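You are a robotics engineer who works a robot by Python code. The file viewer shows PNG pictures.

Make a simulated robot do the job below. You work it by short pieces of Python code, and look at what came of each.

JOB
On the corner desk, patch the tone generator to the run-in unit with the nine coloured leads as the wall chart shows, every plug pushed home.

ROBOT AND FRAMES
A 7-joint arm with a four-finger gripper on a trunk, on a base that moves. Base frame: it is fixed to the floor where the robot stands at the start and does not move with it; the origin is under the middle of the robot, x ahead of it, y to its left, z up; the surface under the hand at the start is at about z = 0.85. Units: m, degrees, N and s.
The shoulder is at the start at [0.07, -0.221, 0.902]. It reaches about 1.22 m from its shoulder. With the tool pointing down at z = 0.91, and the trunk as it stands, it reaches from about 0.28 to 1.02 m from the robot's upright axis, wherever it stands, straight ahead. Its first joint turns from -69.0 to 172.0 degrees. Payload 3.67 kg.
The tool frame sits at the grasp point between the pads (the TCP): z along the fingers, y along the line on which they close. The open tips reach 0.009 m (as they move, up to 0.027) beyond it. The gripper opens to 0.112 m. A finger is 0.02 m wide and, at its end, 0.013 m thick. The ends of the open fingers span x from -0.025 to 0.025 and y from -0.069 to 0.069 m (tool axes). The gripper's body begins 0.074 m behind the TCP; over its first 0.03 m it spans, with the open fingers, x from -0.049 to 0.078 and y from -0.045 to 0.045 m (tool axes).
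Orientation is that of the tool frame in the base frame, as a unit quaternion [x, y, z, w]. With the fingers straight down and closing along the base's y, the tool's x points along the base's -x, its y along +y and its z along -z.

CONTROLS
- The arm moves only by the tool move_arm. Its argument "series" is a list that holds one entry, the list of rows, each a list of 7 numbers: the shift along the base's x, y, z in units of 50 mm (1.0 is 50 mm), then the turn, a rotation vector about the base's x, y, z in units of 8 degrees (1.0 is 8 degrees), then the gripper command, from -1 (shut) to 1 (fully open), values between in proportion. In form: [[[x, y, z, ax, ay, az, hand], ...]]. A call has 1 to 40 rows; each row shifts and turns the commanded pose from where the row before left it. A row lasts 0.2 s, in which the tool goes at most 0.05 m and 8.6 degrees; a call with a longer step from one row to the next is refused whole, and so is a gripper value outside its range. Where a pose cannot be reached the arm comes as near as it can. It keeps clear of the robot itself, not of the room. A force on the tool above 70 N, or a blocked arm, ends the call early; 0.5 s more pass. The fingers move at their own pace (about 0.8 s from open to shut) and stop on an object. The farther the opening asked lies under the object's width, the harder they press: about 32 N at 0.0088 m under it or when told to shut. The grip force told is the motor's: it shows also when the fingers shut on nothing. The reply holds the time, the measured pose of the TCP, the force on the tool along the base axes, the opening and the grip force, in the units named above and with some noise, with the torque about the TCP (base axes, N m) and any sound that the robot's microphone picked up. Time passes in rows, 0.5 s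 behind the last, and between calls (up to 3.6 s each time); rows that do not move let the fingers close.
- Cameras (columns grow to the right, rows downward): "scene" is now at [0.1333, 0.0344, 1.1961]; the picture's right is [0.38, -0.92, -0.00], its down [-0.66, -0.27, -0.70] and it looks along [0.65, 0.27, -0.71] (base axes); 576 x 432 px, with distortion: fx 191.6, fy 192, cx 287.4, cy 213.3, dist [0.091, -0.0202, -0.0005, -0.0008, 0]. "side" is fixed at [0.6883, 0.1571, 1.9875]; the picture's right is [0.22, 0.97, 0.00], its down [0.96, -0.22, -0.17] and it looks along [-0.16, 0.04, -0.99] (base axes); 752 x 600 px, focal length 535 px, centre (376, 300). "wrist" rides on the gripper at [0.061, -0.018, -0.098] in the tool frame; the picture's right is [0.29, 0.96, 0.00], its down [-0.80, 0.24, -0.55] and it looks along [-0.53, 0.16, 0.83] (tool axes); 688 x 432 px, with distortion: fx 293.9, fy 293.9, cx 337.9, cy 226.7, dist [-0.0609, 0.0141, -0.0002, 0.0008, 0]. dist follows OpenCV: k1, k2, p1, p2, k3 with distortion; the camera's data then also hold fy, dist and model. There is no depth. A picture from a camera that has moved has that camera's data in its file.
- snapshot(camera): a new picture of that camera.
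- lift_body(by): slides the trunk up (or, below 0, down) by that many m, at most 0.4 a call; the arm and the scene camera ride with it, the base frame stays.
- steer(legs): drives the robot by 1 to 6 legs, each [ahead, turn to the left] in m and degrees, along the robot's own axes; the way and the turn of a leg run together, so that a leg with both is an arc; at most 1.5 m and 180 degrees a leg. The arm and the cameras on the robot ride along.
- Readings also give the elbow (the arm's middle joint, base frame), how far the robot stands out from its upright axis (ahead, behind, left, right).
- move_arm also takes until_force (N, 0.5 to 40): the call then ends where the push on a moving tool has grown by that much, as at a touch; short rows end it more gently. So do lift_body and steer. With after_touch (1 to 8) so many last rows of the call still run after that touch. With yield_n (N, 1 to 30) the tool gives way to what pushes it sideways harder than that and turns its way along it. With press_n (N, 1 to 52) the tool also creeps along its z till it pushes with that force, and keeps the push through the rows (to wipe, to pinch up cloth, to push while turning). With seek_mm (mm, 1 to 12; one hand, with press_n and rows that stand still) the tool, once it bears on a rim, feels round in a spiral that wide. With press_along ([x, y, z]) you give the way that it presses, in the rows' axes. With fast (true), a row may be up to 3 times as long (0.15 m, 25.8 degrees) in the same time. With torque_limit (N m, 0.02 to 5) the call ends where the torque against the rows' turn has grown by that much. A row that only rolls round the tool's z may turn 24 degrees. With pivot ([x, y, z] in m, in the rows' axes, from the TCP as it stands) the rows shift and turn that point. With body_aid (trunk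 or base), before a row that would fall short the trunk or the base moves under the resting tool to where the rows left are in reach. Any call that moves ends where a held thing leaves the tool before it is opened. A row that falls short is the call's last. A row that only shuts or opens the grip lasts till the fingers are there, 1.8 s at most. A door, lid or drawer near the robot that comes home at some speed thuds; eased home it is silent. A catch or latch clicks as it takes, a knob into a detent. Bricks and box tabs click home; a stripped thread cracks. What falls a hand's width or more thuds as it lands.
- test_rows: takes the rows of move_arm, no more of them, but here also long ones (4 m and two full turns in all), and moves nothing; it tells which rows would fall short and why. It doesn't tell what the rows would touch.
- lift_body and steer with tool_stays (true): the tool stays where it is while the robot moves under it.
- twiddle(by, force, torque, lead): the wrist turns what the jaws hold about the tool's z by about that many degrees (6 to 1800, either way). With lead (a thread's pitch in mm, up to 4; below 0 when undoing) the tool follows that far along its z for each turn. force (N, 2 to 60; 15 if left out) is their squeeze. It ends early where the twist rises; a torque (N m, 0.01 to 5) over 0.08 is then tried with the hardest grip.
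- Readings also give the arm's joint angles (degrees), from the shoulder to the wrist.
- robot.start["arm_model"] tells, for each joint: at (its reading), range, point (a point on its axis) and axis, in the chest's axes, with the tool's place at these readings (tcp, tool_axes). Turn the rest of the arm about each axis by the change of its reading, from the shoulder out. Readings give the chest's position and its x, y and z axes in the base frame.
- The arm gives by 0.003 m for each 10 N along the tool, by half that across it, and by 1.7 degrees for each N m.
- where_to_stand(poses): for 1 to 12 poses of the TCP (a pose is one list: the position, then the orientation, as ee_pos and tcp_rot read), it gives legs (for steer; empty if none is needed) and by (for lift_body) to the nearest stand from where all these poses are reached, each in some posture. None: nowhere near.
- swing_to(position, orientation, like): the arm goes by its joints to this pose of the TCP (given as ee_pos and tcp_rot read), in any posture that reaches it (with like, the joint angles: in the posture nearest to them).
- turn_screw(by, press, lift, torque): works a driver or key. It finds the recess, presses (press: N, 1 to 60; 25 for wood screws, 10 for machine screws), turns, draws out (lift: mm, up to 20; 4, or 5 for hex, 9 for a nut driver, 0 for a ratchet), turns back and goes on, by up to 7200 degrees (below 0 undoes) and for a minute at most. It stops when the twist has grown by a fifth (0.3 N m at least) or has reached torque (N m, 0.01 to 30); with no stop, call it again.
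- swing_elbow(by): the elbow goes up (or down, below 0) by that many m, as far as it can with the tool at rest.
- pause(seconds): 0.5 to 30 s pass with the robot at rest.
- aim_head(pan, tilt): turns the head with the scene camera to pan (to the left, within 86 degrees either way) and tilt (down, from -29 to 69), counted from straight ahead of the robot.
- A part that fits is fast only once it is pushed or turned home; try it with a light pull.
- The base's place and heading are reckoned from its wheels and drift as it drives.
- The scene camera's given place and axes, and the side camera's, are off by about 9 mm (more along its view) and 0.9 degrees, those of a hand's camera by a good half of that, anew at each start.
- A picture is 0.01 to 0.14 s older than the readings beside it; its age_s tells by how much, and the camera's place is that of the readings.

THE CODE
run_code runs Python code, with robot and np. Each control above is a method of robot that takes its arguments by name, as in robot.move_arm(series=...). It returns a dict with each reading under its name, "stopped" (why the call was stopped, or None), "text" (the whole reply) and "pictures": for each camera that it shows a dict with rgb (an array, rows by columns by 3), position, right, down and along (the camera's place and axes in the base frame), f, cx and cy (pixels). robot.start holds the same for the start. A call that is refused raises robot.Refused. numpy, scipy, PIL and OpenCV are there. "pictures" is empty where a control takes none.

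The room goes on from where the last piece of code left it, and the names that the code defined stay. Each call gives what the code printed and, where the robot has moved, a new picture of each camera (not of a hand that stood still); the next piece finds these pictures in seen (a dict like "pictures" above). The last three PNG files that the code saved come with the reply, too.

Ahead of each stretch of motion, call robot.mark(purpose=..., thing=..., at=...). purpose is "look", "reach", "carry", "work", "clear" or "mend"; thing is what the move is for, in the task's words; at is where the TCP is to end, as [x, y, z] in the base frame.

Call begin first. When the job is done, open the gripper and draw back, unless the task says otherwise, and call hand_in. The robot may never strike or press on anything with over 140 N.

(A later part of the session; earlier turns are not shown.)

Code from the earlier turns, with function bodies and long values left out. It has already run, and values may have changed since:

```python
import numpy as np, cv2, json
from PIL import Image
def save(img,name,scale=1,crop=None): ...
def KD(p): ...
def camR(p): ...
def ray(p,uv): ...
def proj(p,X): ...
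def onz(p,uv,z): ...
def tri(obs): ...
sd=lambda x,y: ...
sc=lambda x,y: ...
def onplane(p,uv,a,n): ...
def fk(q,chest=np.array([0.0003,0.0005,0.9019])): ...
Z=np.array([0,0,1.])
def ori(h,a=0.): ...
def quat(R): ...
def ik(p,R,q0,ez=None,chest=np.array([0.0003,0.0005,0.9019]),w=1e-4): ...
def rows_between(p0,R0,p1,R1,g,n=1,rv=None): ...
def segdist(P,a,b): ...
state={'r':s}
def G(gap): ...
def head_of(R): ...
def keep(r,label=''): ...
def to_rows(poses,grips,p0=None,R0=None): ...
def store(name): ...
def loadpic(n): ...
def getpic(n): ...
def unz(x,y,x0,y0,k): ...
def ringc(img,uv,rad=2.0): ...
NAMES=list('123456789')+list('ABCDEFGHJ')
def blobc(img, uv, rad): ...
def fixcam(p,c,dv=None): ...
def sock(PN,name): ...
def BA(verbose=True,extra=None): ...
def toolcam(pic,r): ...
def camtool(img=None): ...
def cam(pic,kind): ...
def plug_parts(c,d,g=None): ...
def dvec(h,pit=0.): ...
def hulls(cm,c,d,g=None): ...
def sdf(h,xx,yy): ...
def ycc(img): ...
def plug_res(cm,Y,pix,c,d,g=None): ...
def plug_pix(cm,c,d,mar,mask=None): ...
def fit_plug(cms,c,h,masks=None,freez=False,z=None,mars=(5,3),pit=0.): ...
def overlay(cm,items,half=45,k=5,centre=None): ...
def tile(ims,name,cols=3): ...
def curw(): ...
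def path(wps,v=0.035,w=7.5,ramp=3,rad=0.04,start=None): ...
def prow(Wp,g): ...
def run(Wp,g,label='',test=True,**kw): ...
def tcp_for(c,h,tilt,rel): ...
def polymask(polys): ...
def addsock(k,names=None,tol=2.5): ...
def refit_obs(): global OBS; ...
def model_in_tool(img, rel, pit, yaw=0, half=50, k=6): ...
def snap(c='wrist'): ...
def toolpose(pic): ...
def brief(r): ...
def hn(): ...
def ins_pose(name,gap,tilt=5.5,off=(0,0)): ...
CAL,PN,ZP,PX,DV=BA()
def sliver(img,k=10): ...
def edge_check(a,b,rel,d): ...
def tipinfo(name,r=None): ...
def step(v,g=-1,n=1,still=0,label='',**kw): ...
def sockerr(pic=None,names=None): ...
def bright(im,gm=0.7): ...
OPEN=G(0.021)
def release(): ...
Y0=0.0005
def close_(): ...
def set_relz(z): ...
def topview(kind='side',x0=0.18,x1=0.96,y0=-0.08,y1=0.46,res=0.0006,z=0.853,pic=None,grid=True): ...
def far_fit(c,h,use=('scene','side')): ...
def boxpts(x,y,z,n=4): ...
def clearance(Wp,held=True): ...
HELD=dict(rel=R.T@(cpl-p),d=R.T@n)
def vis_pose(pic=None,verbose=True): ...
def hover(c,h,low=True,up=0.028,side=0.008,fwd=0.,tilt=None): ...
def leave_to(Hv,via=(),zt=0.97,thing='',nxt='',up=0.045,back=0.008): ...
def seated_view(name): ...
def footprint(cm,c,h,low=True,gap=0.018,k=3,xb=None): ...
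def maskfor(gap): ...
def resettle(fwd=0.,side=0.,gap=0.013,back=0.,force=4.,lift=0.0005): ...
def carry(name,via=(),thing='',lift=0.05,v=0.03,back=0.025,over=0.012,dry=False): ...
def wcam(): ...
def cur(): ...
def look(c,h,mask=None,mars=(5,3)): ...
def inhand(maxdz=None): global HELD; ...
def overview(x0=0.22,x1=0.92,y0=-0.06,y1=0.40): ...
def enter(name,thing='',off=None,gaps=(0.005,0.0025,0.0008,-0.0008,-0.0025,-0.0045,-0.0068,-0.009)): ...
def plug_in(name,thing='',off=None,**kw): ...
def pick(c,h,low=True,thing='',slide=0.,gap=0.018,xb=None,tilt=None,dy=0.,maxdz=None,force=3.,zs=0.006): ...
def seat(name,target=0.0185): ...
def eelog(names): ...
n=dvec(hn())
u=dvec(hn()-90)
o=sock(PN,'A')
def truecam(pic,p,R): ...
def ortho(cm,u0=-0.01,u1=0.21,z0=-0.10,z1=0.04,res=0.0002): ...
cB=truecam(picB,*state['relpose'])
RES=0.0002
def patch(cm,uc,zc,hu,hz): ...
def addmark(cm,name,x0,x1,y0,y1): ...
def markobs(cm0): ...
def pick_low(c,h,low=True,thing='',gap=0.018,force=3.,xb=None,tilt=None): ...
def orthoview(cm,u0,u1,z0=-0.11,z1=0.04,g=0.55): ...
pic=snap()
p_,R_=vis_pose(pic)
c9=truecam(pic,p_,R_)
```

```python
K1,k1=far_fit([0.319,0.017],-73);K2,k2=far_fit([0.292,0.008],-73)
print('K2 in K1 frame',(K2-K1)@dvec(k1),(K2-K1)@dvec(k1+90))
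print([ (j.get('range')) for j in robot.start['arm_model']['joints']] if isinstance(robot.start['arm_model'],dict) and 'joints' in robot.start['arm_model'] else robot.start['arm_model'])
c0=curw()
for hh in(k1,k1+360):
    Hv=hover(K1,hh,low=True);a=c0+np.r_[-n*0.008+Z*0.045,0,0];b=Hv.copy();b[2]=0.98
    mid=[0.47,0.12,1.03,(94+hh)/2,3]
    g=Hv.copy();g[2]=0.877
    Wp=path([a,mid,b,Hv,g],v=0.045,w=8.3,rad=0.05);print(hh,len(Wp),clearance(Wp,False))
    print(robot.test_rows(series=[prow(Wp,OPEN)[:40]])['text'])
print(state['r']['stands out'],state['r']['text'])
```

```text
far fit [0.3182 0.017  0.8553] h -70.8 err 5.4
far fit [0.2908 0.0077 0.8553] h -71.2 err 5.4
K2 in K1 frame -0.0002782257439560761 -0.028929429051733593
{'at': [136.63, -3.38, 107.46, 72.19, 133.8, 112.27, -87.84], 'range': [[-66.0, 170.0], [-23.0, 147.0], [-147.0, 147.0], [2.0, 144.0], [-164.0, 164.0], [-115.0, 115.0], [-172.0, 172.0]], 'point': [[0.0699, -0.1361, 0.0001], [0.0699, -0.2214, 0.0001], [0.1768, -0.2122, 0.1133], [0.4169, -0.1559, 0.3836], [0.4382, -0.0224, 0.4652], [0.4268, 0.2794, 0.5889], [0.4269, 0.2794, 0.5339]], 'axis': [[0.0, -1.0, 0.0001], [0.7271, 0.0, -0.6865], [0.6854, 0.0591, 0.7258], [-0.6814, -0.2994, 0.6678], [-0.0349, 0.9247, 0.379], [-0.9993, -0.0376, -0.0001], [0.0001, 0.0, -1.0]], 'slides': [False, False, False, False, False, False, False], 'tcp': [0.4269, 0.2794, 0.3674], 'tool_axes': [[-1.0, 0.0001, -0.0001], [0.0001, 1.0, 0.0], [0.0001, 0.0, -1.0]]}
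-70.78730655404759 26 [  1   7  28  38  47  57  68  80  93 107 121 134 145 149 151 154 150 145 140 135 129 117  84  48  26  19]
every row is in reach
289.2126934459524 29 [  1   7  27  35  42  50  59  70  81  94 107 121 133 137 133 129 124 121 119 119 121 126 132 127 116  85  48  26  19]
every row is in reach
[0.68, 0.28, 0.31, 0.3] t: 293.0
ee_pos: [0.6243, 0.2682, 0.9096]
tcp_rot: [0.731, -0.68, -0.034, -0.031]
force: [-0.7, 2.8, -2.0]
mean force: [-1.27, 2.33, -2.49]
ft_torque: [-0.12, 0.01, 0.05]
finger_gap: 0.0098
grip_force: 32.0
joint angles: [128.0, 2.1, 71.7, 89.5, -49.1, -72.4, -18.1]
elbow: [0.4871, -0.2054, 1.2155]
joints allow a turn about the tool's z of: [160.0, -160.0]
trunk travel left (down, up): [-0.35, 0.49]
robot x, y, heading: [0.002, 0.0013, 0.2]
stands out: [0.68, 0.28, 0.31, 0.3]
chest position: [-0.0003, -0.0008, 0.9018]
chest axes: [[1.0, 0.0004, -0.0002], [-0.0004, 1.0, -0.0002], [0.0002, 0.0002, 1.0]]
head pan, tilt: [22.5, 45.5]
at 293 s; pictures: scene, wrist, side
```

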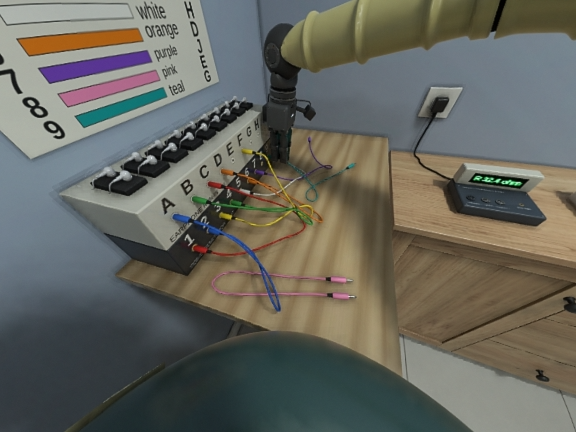

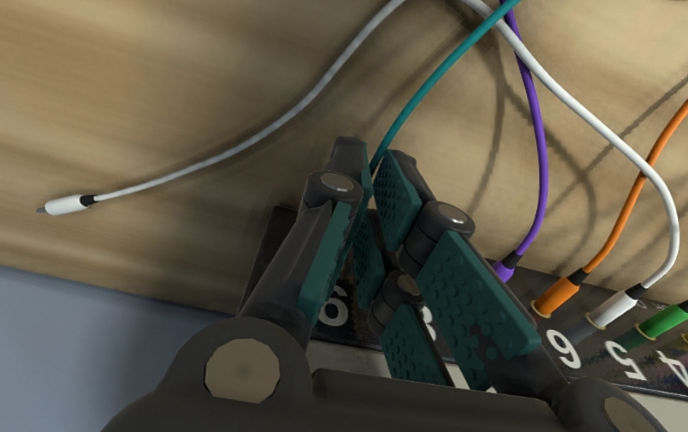

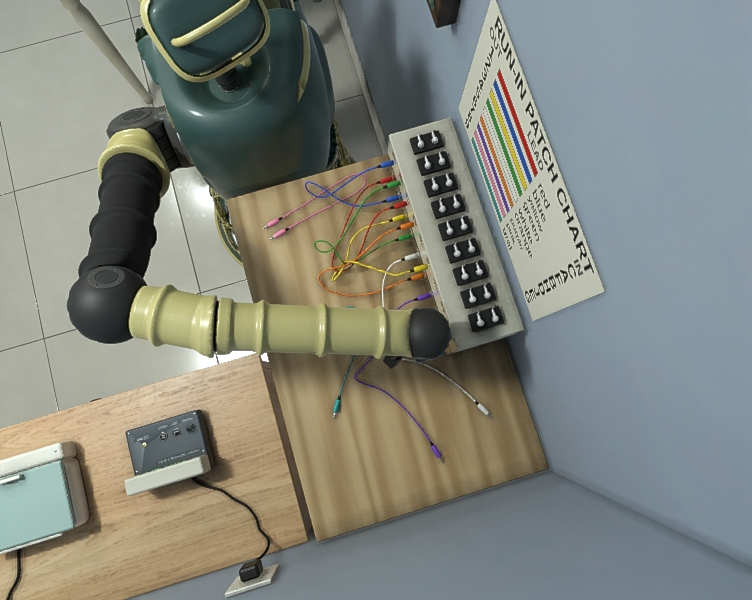

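```python
Hv=hover(K1,k1,low=True,tilt=2.2)
r=leave_to(Hv,via=[[0.60,0.20,1.0,80,4],[0.45,0.10,1.02,5,3]],zt=0.975,thing='teal lead first plug',nxt='pink lead first plug')
C,H,cm=look(K1,k1)
tile([footprint(cm,C,H,True,gap=0.016,k=3),seated_view('9')],'a.png')
```

```text
clear [  1   5  33  57  72  83  91  97 104 112 120 129 138 147 156 155 153 149 145 141 136 132 127 119 103  73  54  47]
t 293.8 pos [0.6243 0.2649 0.9101] (ee+0.1+0.8-0.3) h 94.2 tilt 5.2 roll 0.1 F [-0.2, 0.8, 0.2] T [0.0, 0.0, 0.0] gap 0.0207 grip 0.0 stop: None
   q [128.0, 2.2, 71.7, 89.5, -49.0, -72.4, -18.2] elz 1.21 chz 0.902 {'mean force': [-0.64, 0.85, -0.59]}
t 299.5 pos [0.3003 0.0432 0.9053] (ee-0.2+0.0-0.3) h -71.0 tilt 2.4 roll -0.3 F [0.1, -0.1, 0.0] T [0.0, -0.02, 0.02] gap 0.0207 grip 0.0 stop: None
   q [161.3, 18.7, 67.7, 138.7, -30.9, -57.7, 156.4] elz 1.38 chz 0.901 {}
plug [0.3179 0.0182 0.8553] h -71.0 err 2.7 moved [-0.2  1.3  0. ] in tool [-0.0272  0.0088  0.0512]
at 300 s; pictures: scene, wrist, side, a.png
```

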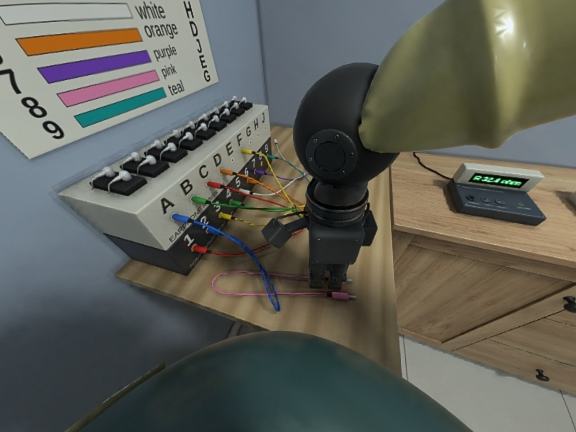

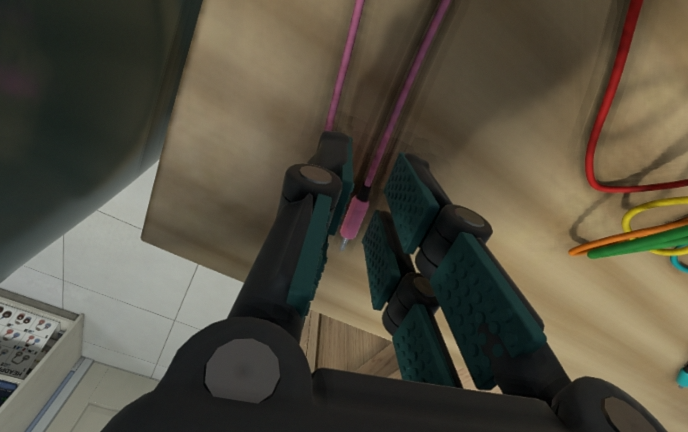

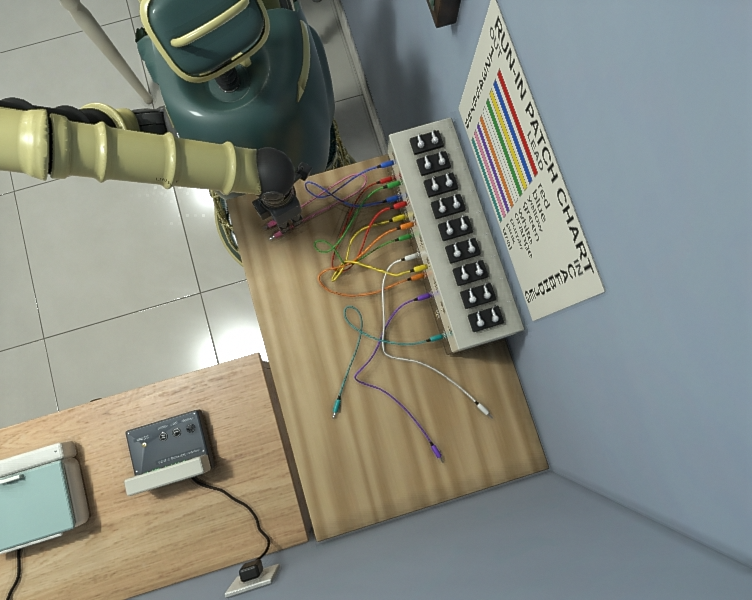

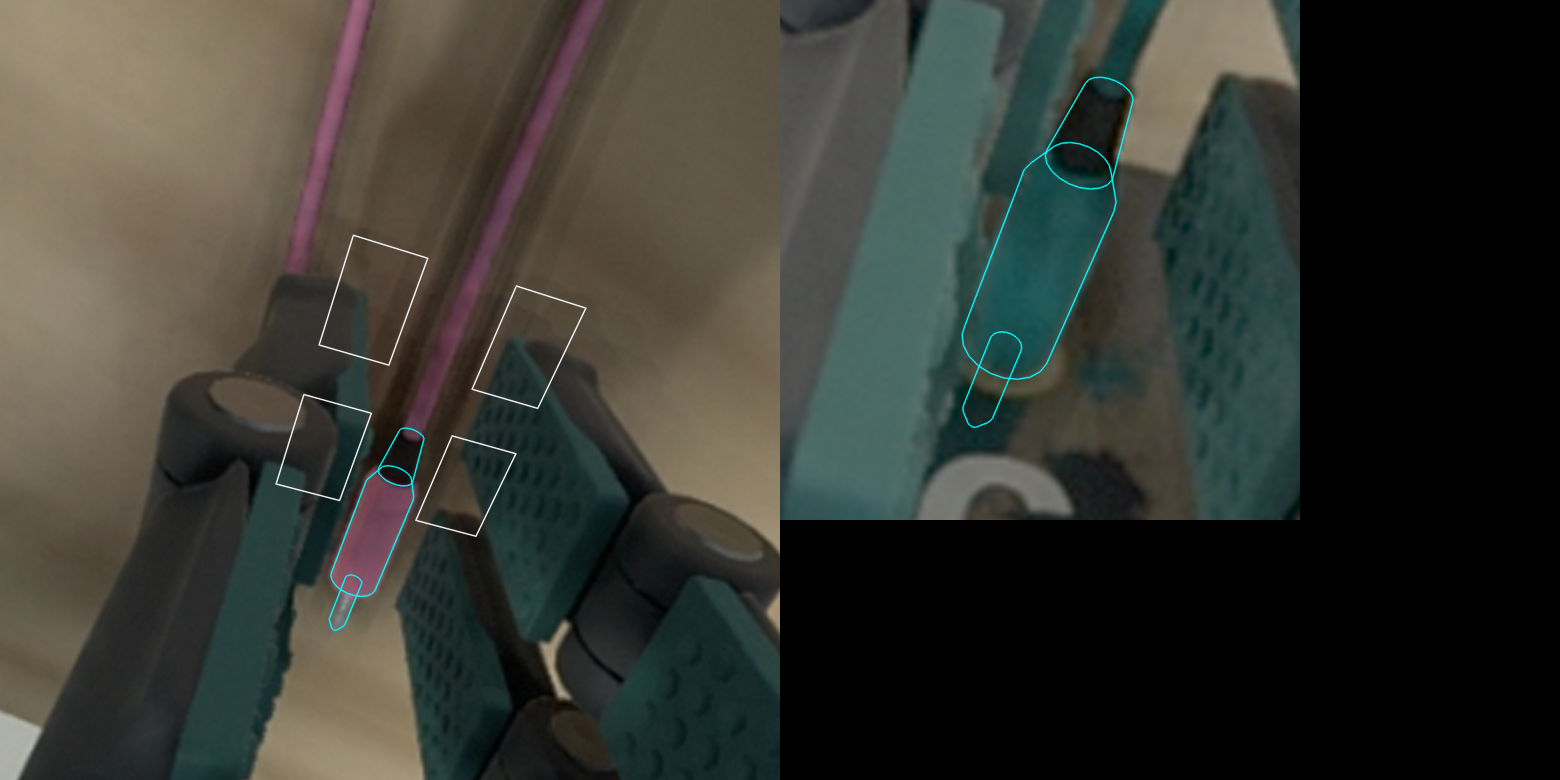

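```python
ok=pick(C,H,True,'pink lead first plug',gap=0.0175,tilt=2.2,xb=-0.029);print(ok,HELD)
```

```text
t 302.5 pos [0.3094 0.0453 0.8779] (ee+0.5+0.8+0.3) h -70.9 tilt 1.9 roll 0.0 F [0.0, -0.2, 0.7] T [0.02, 0.03, -0.03] gap 0.0179 grip 0.1 stop: stopped in row 12: the force on the tool changed by as much as was asked; the commanded pose now lies on the row's line, as far along as the tool got
   q [160.2, 16.6, 65.4, 140.1, -33.6, -53.0, 157.3] elz 1.38 chz 0.901 {'stopped in row 12': "the force on the tool changed by as much as was asked; the commanded pose now lies on the row's line, as far along as the tool got"}
   touch dz 0.5
   in hand [-29.4512   0.7546  23.6118] yaw 1.0 err 3.0 moved [ 2.1 -1.2  0. ]
   z by vision 23.6 by touch 23.6
rel [-29.5436   0.5     23.7378]
t 303.1 pos [0.3082 0.0467 0.8775] (ee+0.6+0.7-0.2) h -70.9 tilt 1.9 roll 0.1 F [0.2, 0.6, 0.7] T [0.0, 0.0, 0.01] gap 0.0096 grip 31.6 stop: None
   q [160.2, 16.5, 65.4, 140.0, -33.5, -52.9, 157.3] elz 1.38 chz 0.901 {'mean force': [0.15, 0.14, 0.28]}
True {'rel': array([-0.0295,  0.0005,  0.0237]), 'd': array([-0.9993,  0.    ,  0.0384])}
at 303 s; pictures: scene, wrist, side, a.png
```

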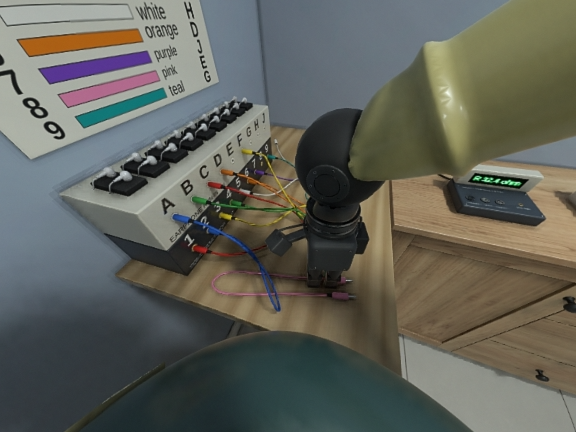

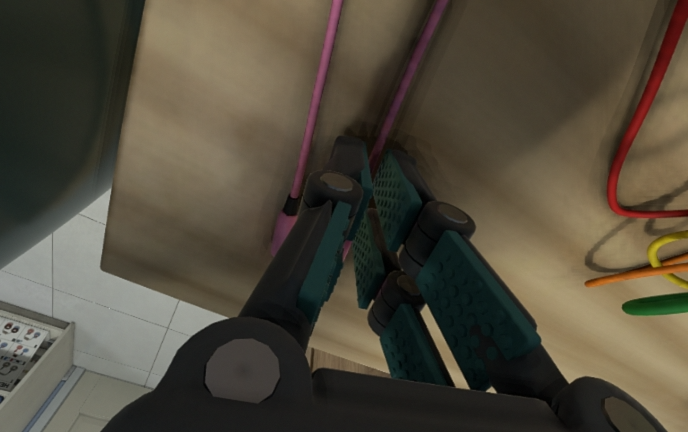

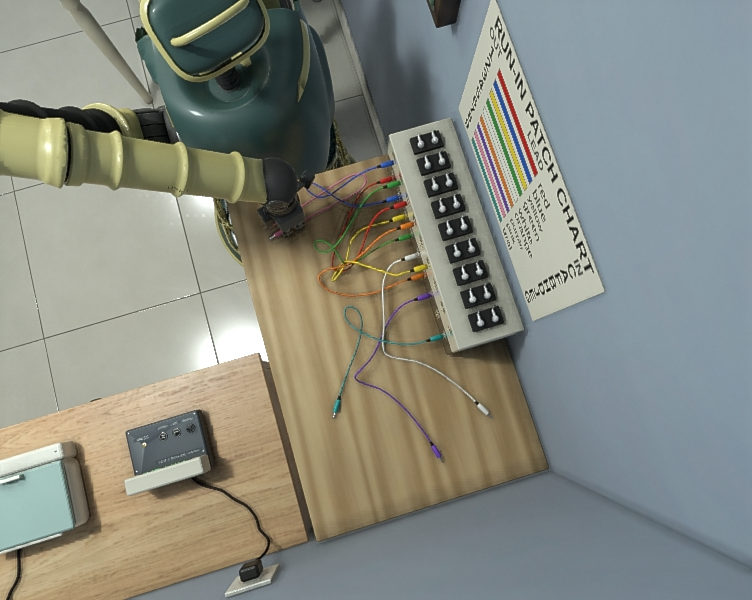

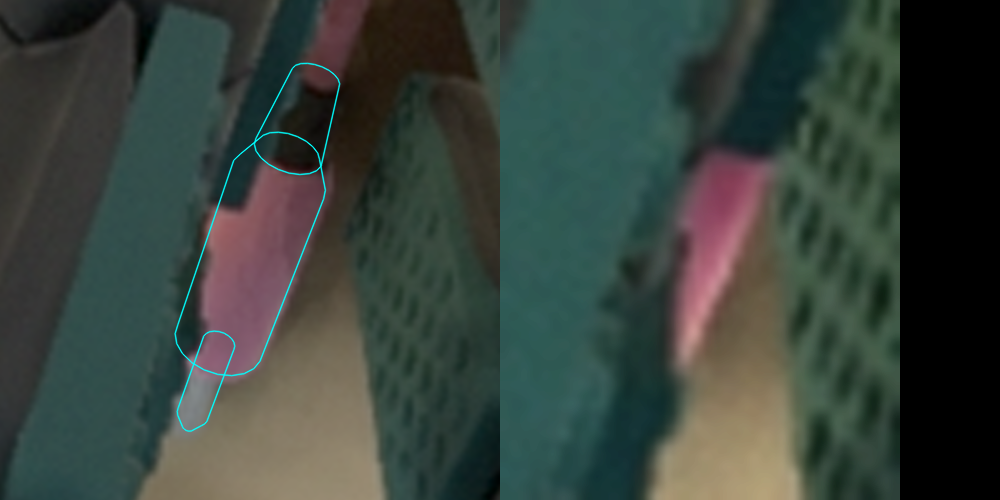

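```python
r=carry('8',[[0.38,0.005,0.935,-45,3],[0.52,0.005,0.95,0,3],[0.585,0.08,0.965,55,4],[0.585,0.185,0.96,90,5]],thing='pink lead first plug to socket 8',lift=0.035)
overview(0.15,0.85,-0.1,0.36)
```

```text
clear [ 25  39  57  65  71  76  79  82  85  87  89  92  94  96  98 100 102 103 104 105 105 103  91  65  43  24  11   7] tilt 4.7173457341407214
t 309.1 pos [0.5819 0.2407 0.9106] (ee+0.8+0.6+1.2) h 94.1 tilt 5.0 roll 0.1 F [0.7, 0.4, 0.4] T [-0.01, -0.02, 0.01] gap 0.0099 grip 31.8 stop: None
   q [117.2, 7.9, 86.6, 97.4, -62.6, -82.2, -6.1] elz 1.14 chz 0.902 {}
   no sockets seen
   tip depth -7.9 u 0.8 z -0.1 | Fn 0.3 Fu 0.7 Fz 0.4 Tu -0.01 Tz 0.01
at 309 s; pictures: scene, wrist, side, a.png, b.png, c.png
```

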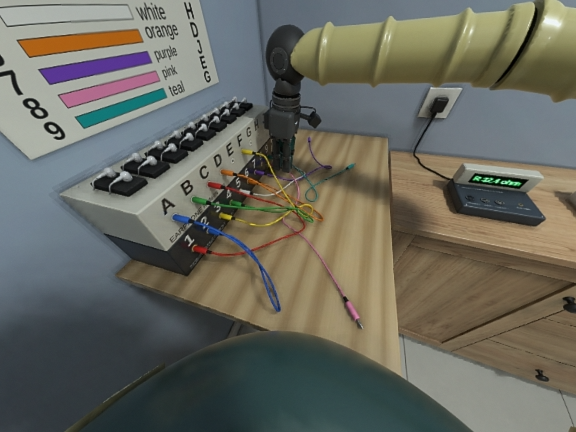

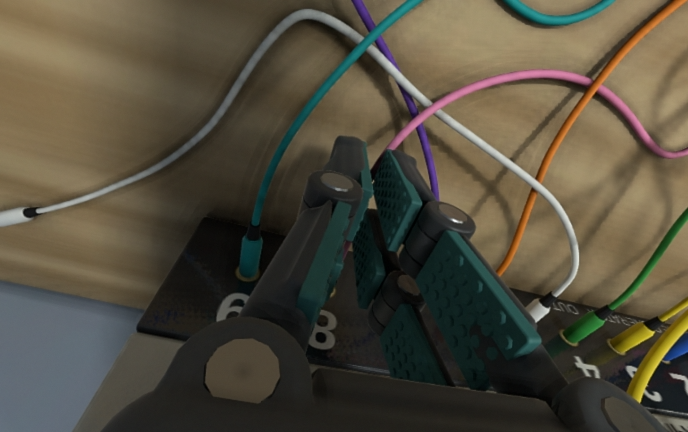

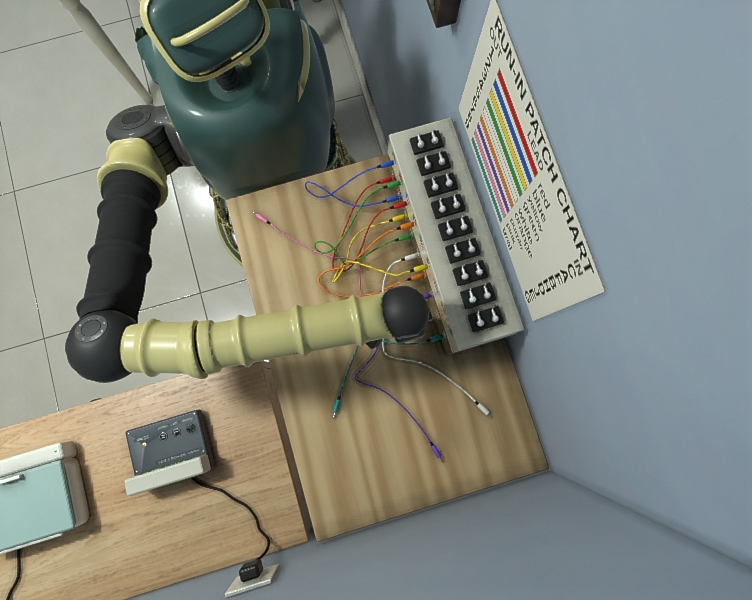

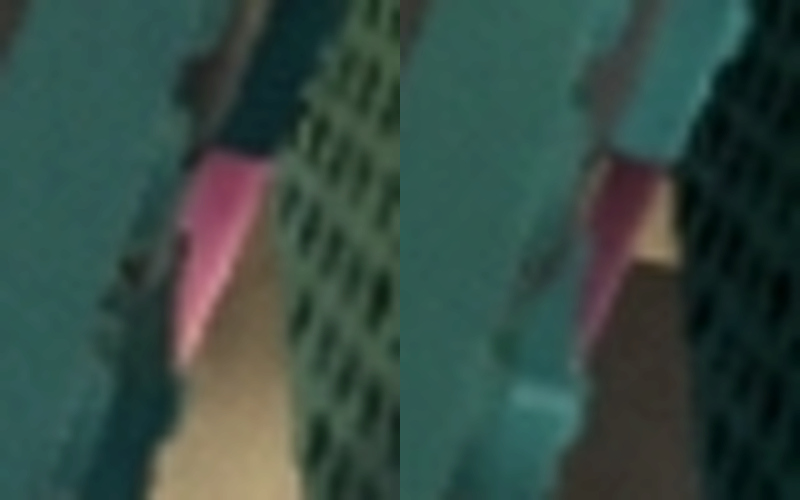

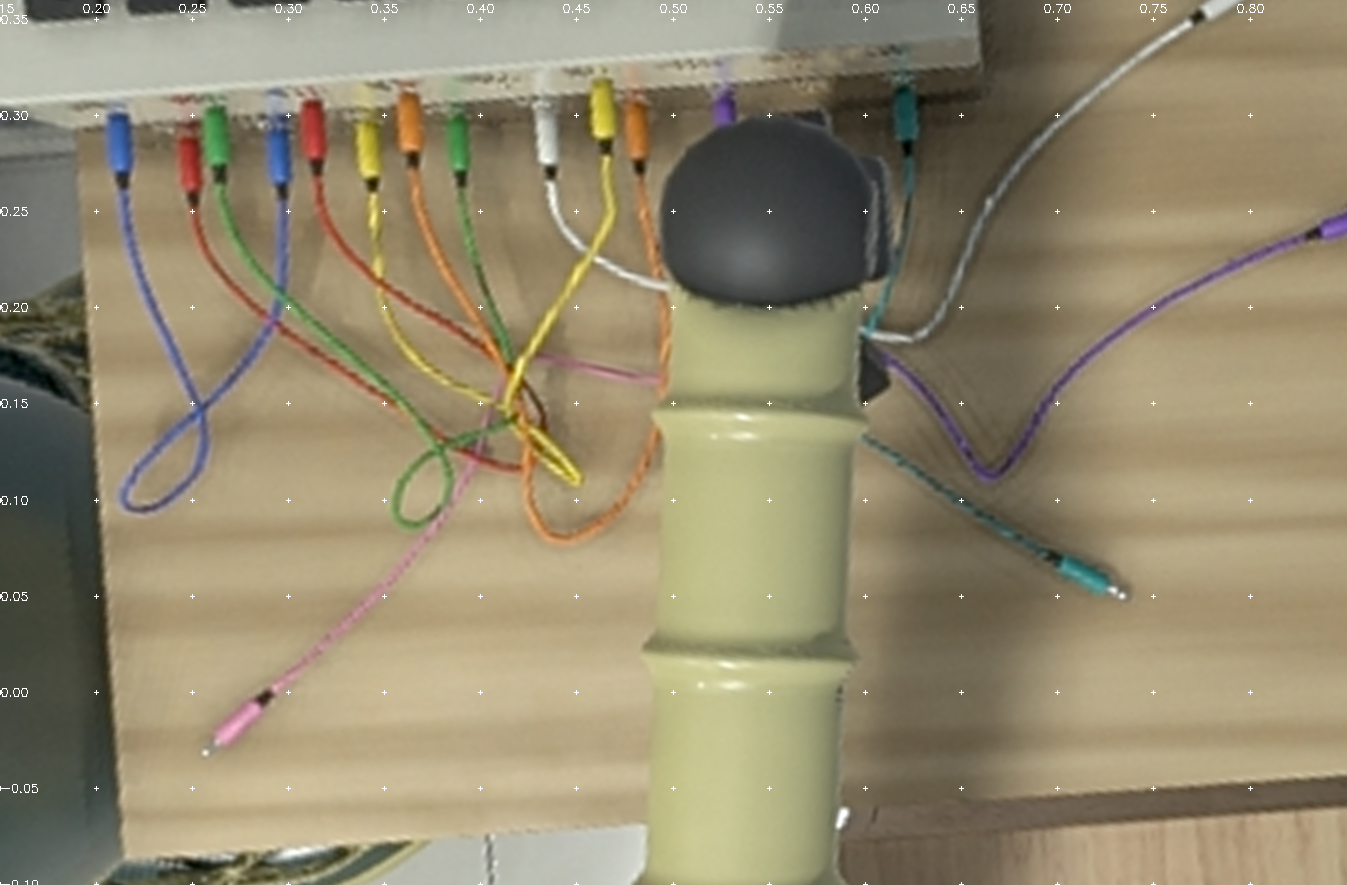

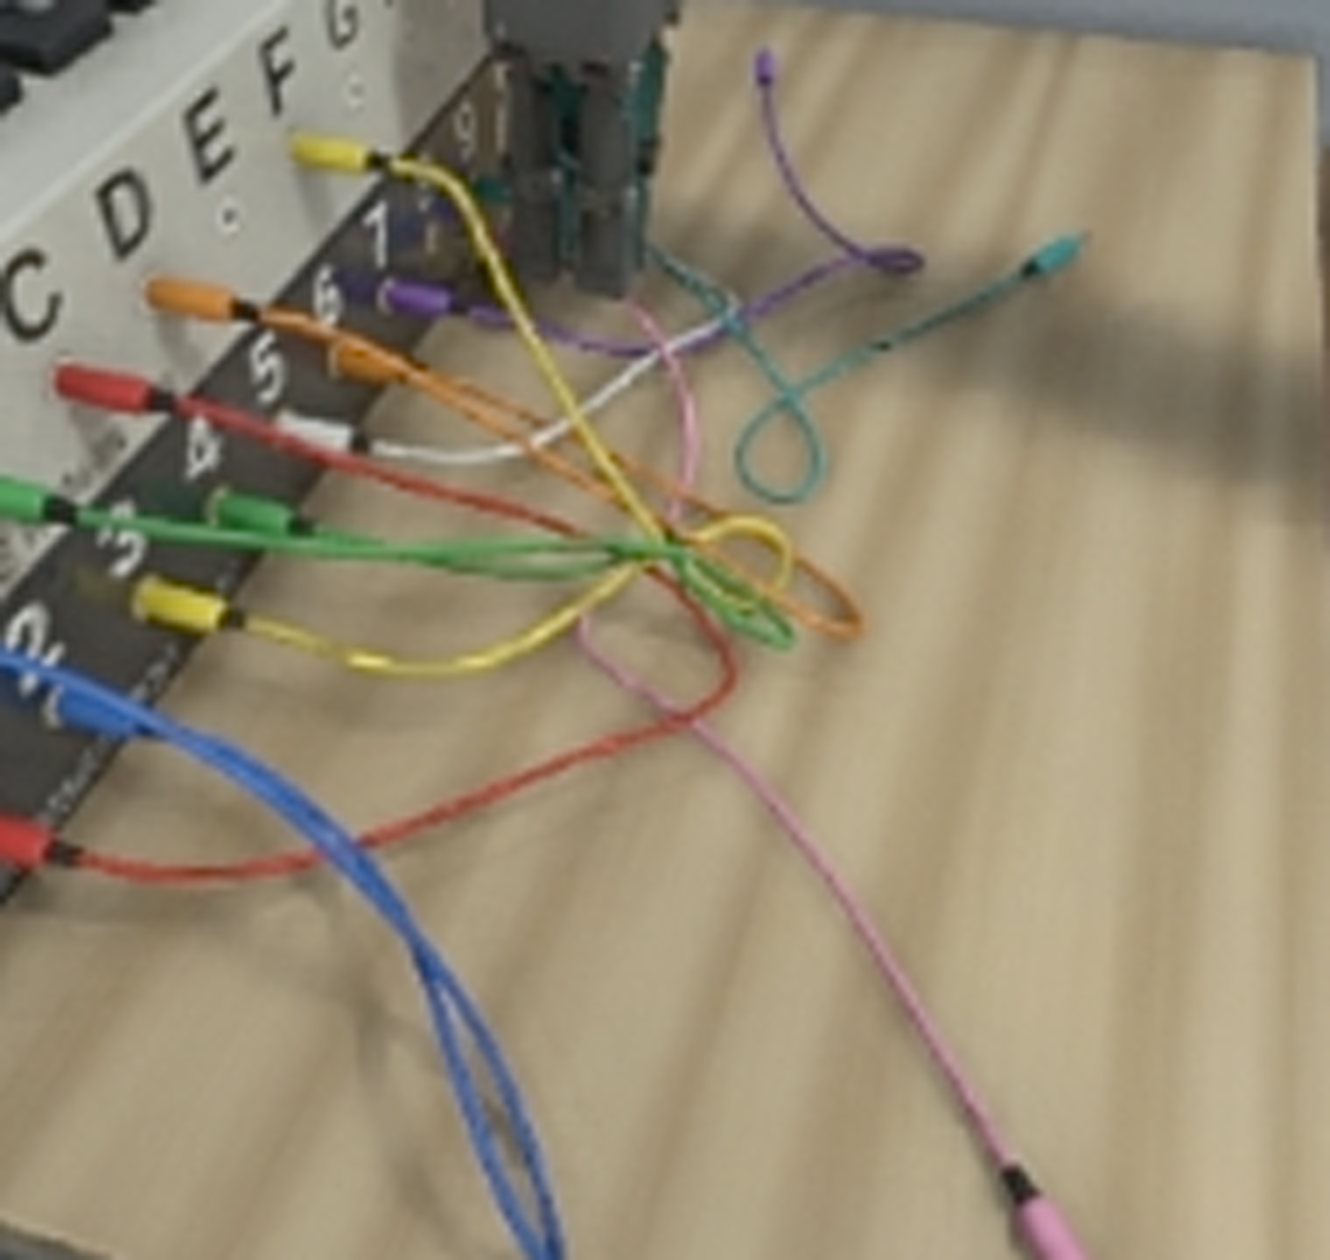

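```python
pic=snap();p_,R_=vis_pose(pic);c8=truecam(pic,p_,R_)
Image.fromarray(np.vstack([orthoview(c8,0.11,0.41,z1=-0.03),orthoview(c9,0.11,0.41,z1=-0.03)])).save('b.png')
eelog(('9','8'))
```

```text
no sockets seen
9 pre9 ee n -62.7 u 0.1 z 17.9 Fn 1.0 Fu 0.5 Fz -0.5 [-0.01  0.   -0.02] None
9 enter ee n -48.3 u -0.1 z 18.2 Fn -5.0 Fu -2.8 Fz -1.6 [-0.21  0.06  0.15] None
9 push ee n -41.7 u 0.6 z 19.0 Fn -8.7 Fu -2.1 Fz -2.3 [-0.31  0.01  0.09] snap
9 pull ee n -41.8 u 0.6 z 18.7 Fn 2.4 Fu -1.1 Fz -2.5 [-0.12  0.01  0.05] None
8 pre8 ee n -65.6 u 2.1 z 20.9 Fn 0.3 Fu 0.7 Fz 0.4 [-0.01 -0.02  0.01] None
at 309 s; pictures: b.png
```

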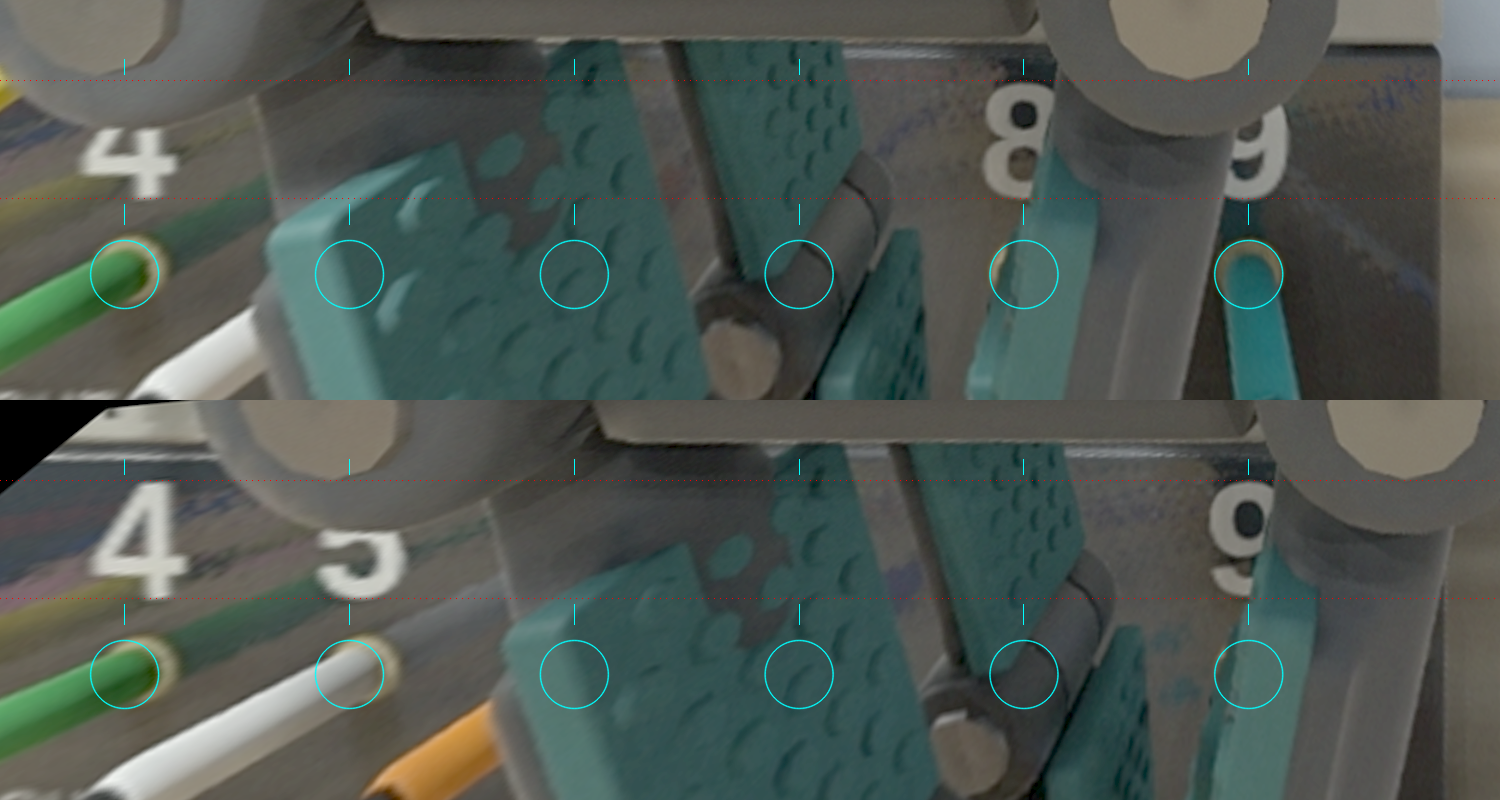

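```python
state['tilt']=4.9
ok=plug_in('8','pink lead first plug into socket 8',off=(-0.0005,-0.0007))
K2,k2=far_fit([0.273,-0.015],223)
c0=curw();Hv=hover(K2,k2,low=False);a=c0+np.r_[-n*0.008+Z*0.045,0,0];b=Hv.copy();b[2]=0.975;g=Hv.copy();g[2]=0.876
Wp=path([a,[0.56,0.20,1.0,105,4],[0.42,0.09,1.02,165,2],b,Hv,g],v=0.045,w=8.3,rad=0.05);print(Hv,len(Wp),clearance(Wp,False))
print(robot.test_rows(series=[prow(Wp,OPEN)[:40]])['text'])
```

```text
t 310.9 pos [0.5789 0.2566 0.9102] (ee-0.6+1.2+0.7) h 94.2 tilt 4.7 roll 0.1 F [-1.5, -5.4, -1.2] T [-0.19, 0.03, 0.05] gap 0.0096 grip 31.7 stop: None
   q [117.2, 6.1, 86.7, 95.9, -62.5, -82.6, -5.8] elz 1.14 chz 0.902 {}
   tip depth 8.0 u -1.2 z -0.8 | Fn -5.3 Fu -1.9 Fz -1.2 Tu -0.19 Tz 0.05
   tip depth 8.0 u -1.2 z -0.8 | Fn -5.3 Fu -1.9 Fz -1.2 Tu -0.19 Tz 0.05
t 312.4 pos [0.5791 0.2621 0.9109] (ee-0.0+0.6+0.2) h 94.1 tilt 4.5 roll 0.0 F [0.7, -11.3, 0.7] T [-0.24, -0.06, -0.01] gap 0.0096 grip 32.2 stop: None
   q [117.4, 5.2, 86.5, 95.1, -62.3, -82.6, -5.7] elz 1.14 chz 0.902 {'mean force': [1.01, -10.46, 0.13], 'heard': 'snap'}
   tip depth 13.5 u -0.4 z -0.3 | Fn -10.5 Fu 0.3 Fz 0.1 Tu -0.24 Tz -0.01
t 313.5 pos [0.5794 0.2616 0.9106] (ee-0.4+0.9-0.0) h 94.0 tilt 5.1 roll -0.0 F [1.9, 4.1, -0.5] T [-0.03, -0.03, -0.05] gap 0.0096 grip 31.9 stop: None
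   q [117.4, 5.6, 86.5, 95.5, -62.4, -82.0, -5.6] elz 1.14 chz 0.902 {'mean force': [0.91, 3.82, -0.5]}
   tip depth 13.2 u -0.0 z -0.0 | Fn 3.7 Fu 1.2 Fz -0.5 Tu -0.03 Tz -0.05
HOME
far fit [ 0.2773 -0.0149  0.8553] h 224.3 err 5.8
[  0.2875   0.0062   0.9045 224.2962   0.    ] 22 [  4  10  40  66  83  96 106 117 129 142 154 156 152 147 141 135 128 117  85  48  26  19]
would fall short: row 21, 22 (row 21: joint 4 at its end (1 is at the shoulder); short by 0.012 m and 0.0 degrees; the last pose is in reach with the trunk moved by -0.05 m; with body_aid the robot looks for a place from which the rows are in reach)
at 314 s; pictures: scene, wrist, side, a.png
```

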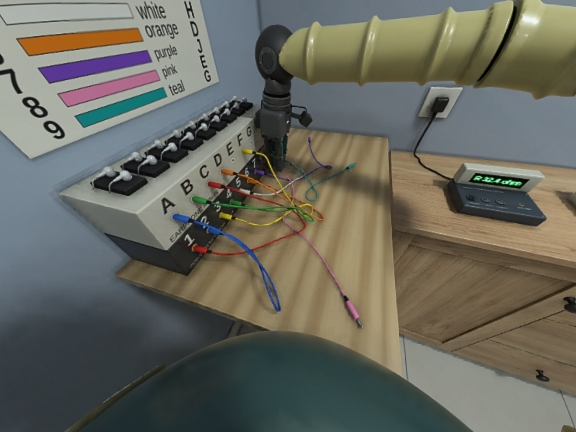

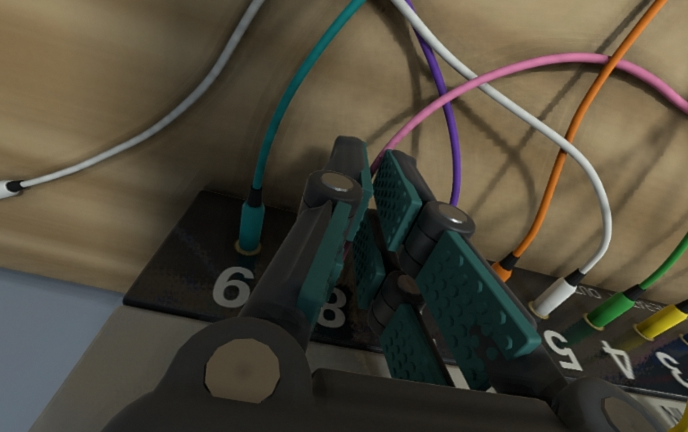

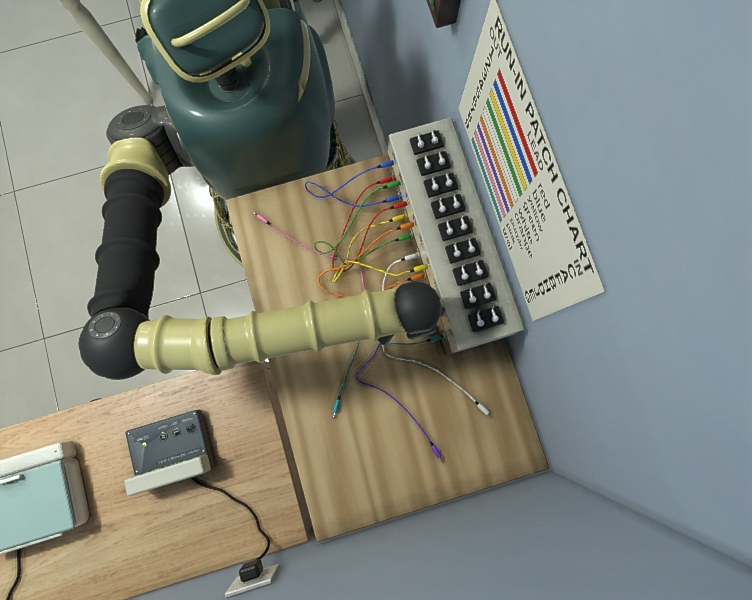

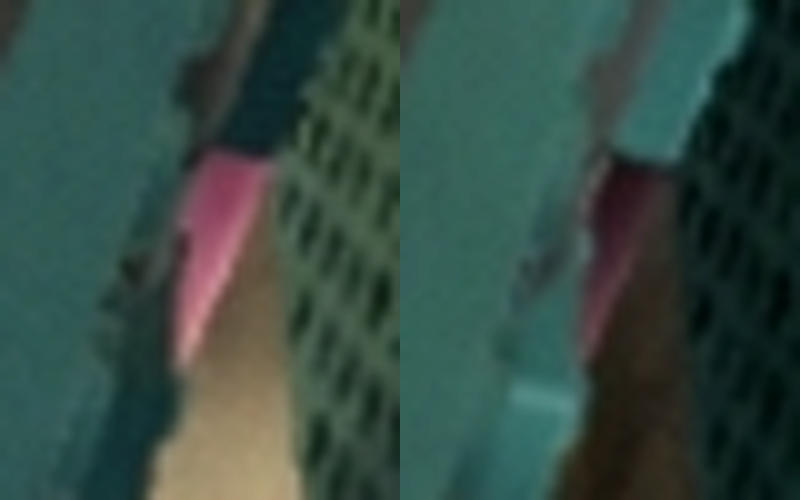

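```python
pic=snap('scene');cs_=cam(pic,'scene')
im=cv2.resize(bright(pic['rgb'],0.7)[270:432,100:480],None,fx=3.5,fy=3.5,interpolation=cv2.INTER_CUBIC)
E=np.array([[0.215+(0.190-0.215)*t,-0.088+0.388*t] for t in np.linspace(0,1,40)])
for zz,col in((0.85,(255,255,0)),(0.872,(255,0,0)),(0.895,(0,255,255))):
    P=(proj(cs_,np.c_[E,np.full(40,zz)])-[100,270])*3.5+1.25
    cv2.polylines(im,[np.round(P*8).astype(np.int32)],False,col,1,cv2.LINE_AA,3)
Image.fromarray(im).save('b.png')
save(bright(snap('side')['rgb'],0.7),'c.png',4,(120,20,420,280))
for xb_,tl_ in((-0.029,2.2),(-0.029,3.0),(-0.022,0)):
    g=tcp_for(K2,k2,tl_,[xb_,Y0,0.024]);g[2]=0.875;g=np.r_[g,k2,tl_]
    Wp=path([a,[0.56,0.20,1.0,105,4],[0.42,0.09,1.02,165,2],b,Hv,g],v=0.045,w=8.3,rad=0.05)
    print(xb_,tl_,robot.test_rows(series=[prow(Wp,OPEN)[:40]])['text'])
```

```text
-0.029 2.2 every row is in reach
-0.029 3.0 every row is in reach
-0.022 0 would fall short: row 21, 22 (row 21: joint 4 at its end (1 is at the shoulder); short by 0.016 m and 0.0 degrees; the last pose is in reach with the trunk moved by -0.05 m; with body_aid the robot looks for a place from which the rows are in reach)
at 314 s; pictures: scene, wrist, side, b.png, c.png
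```

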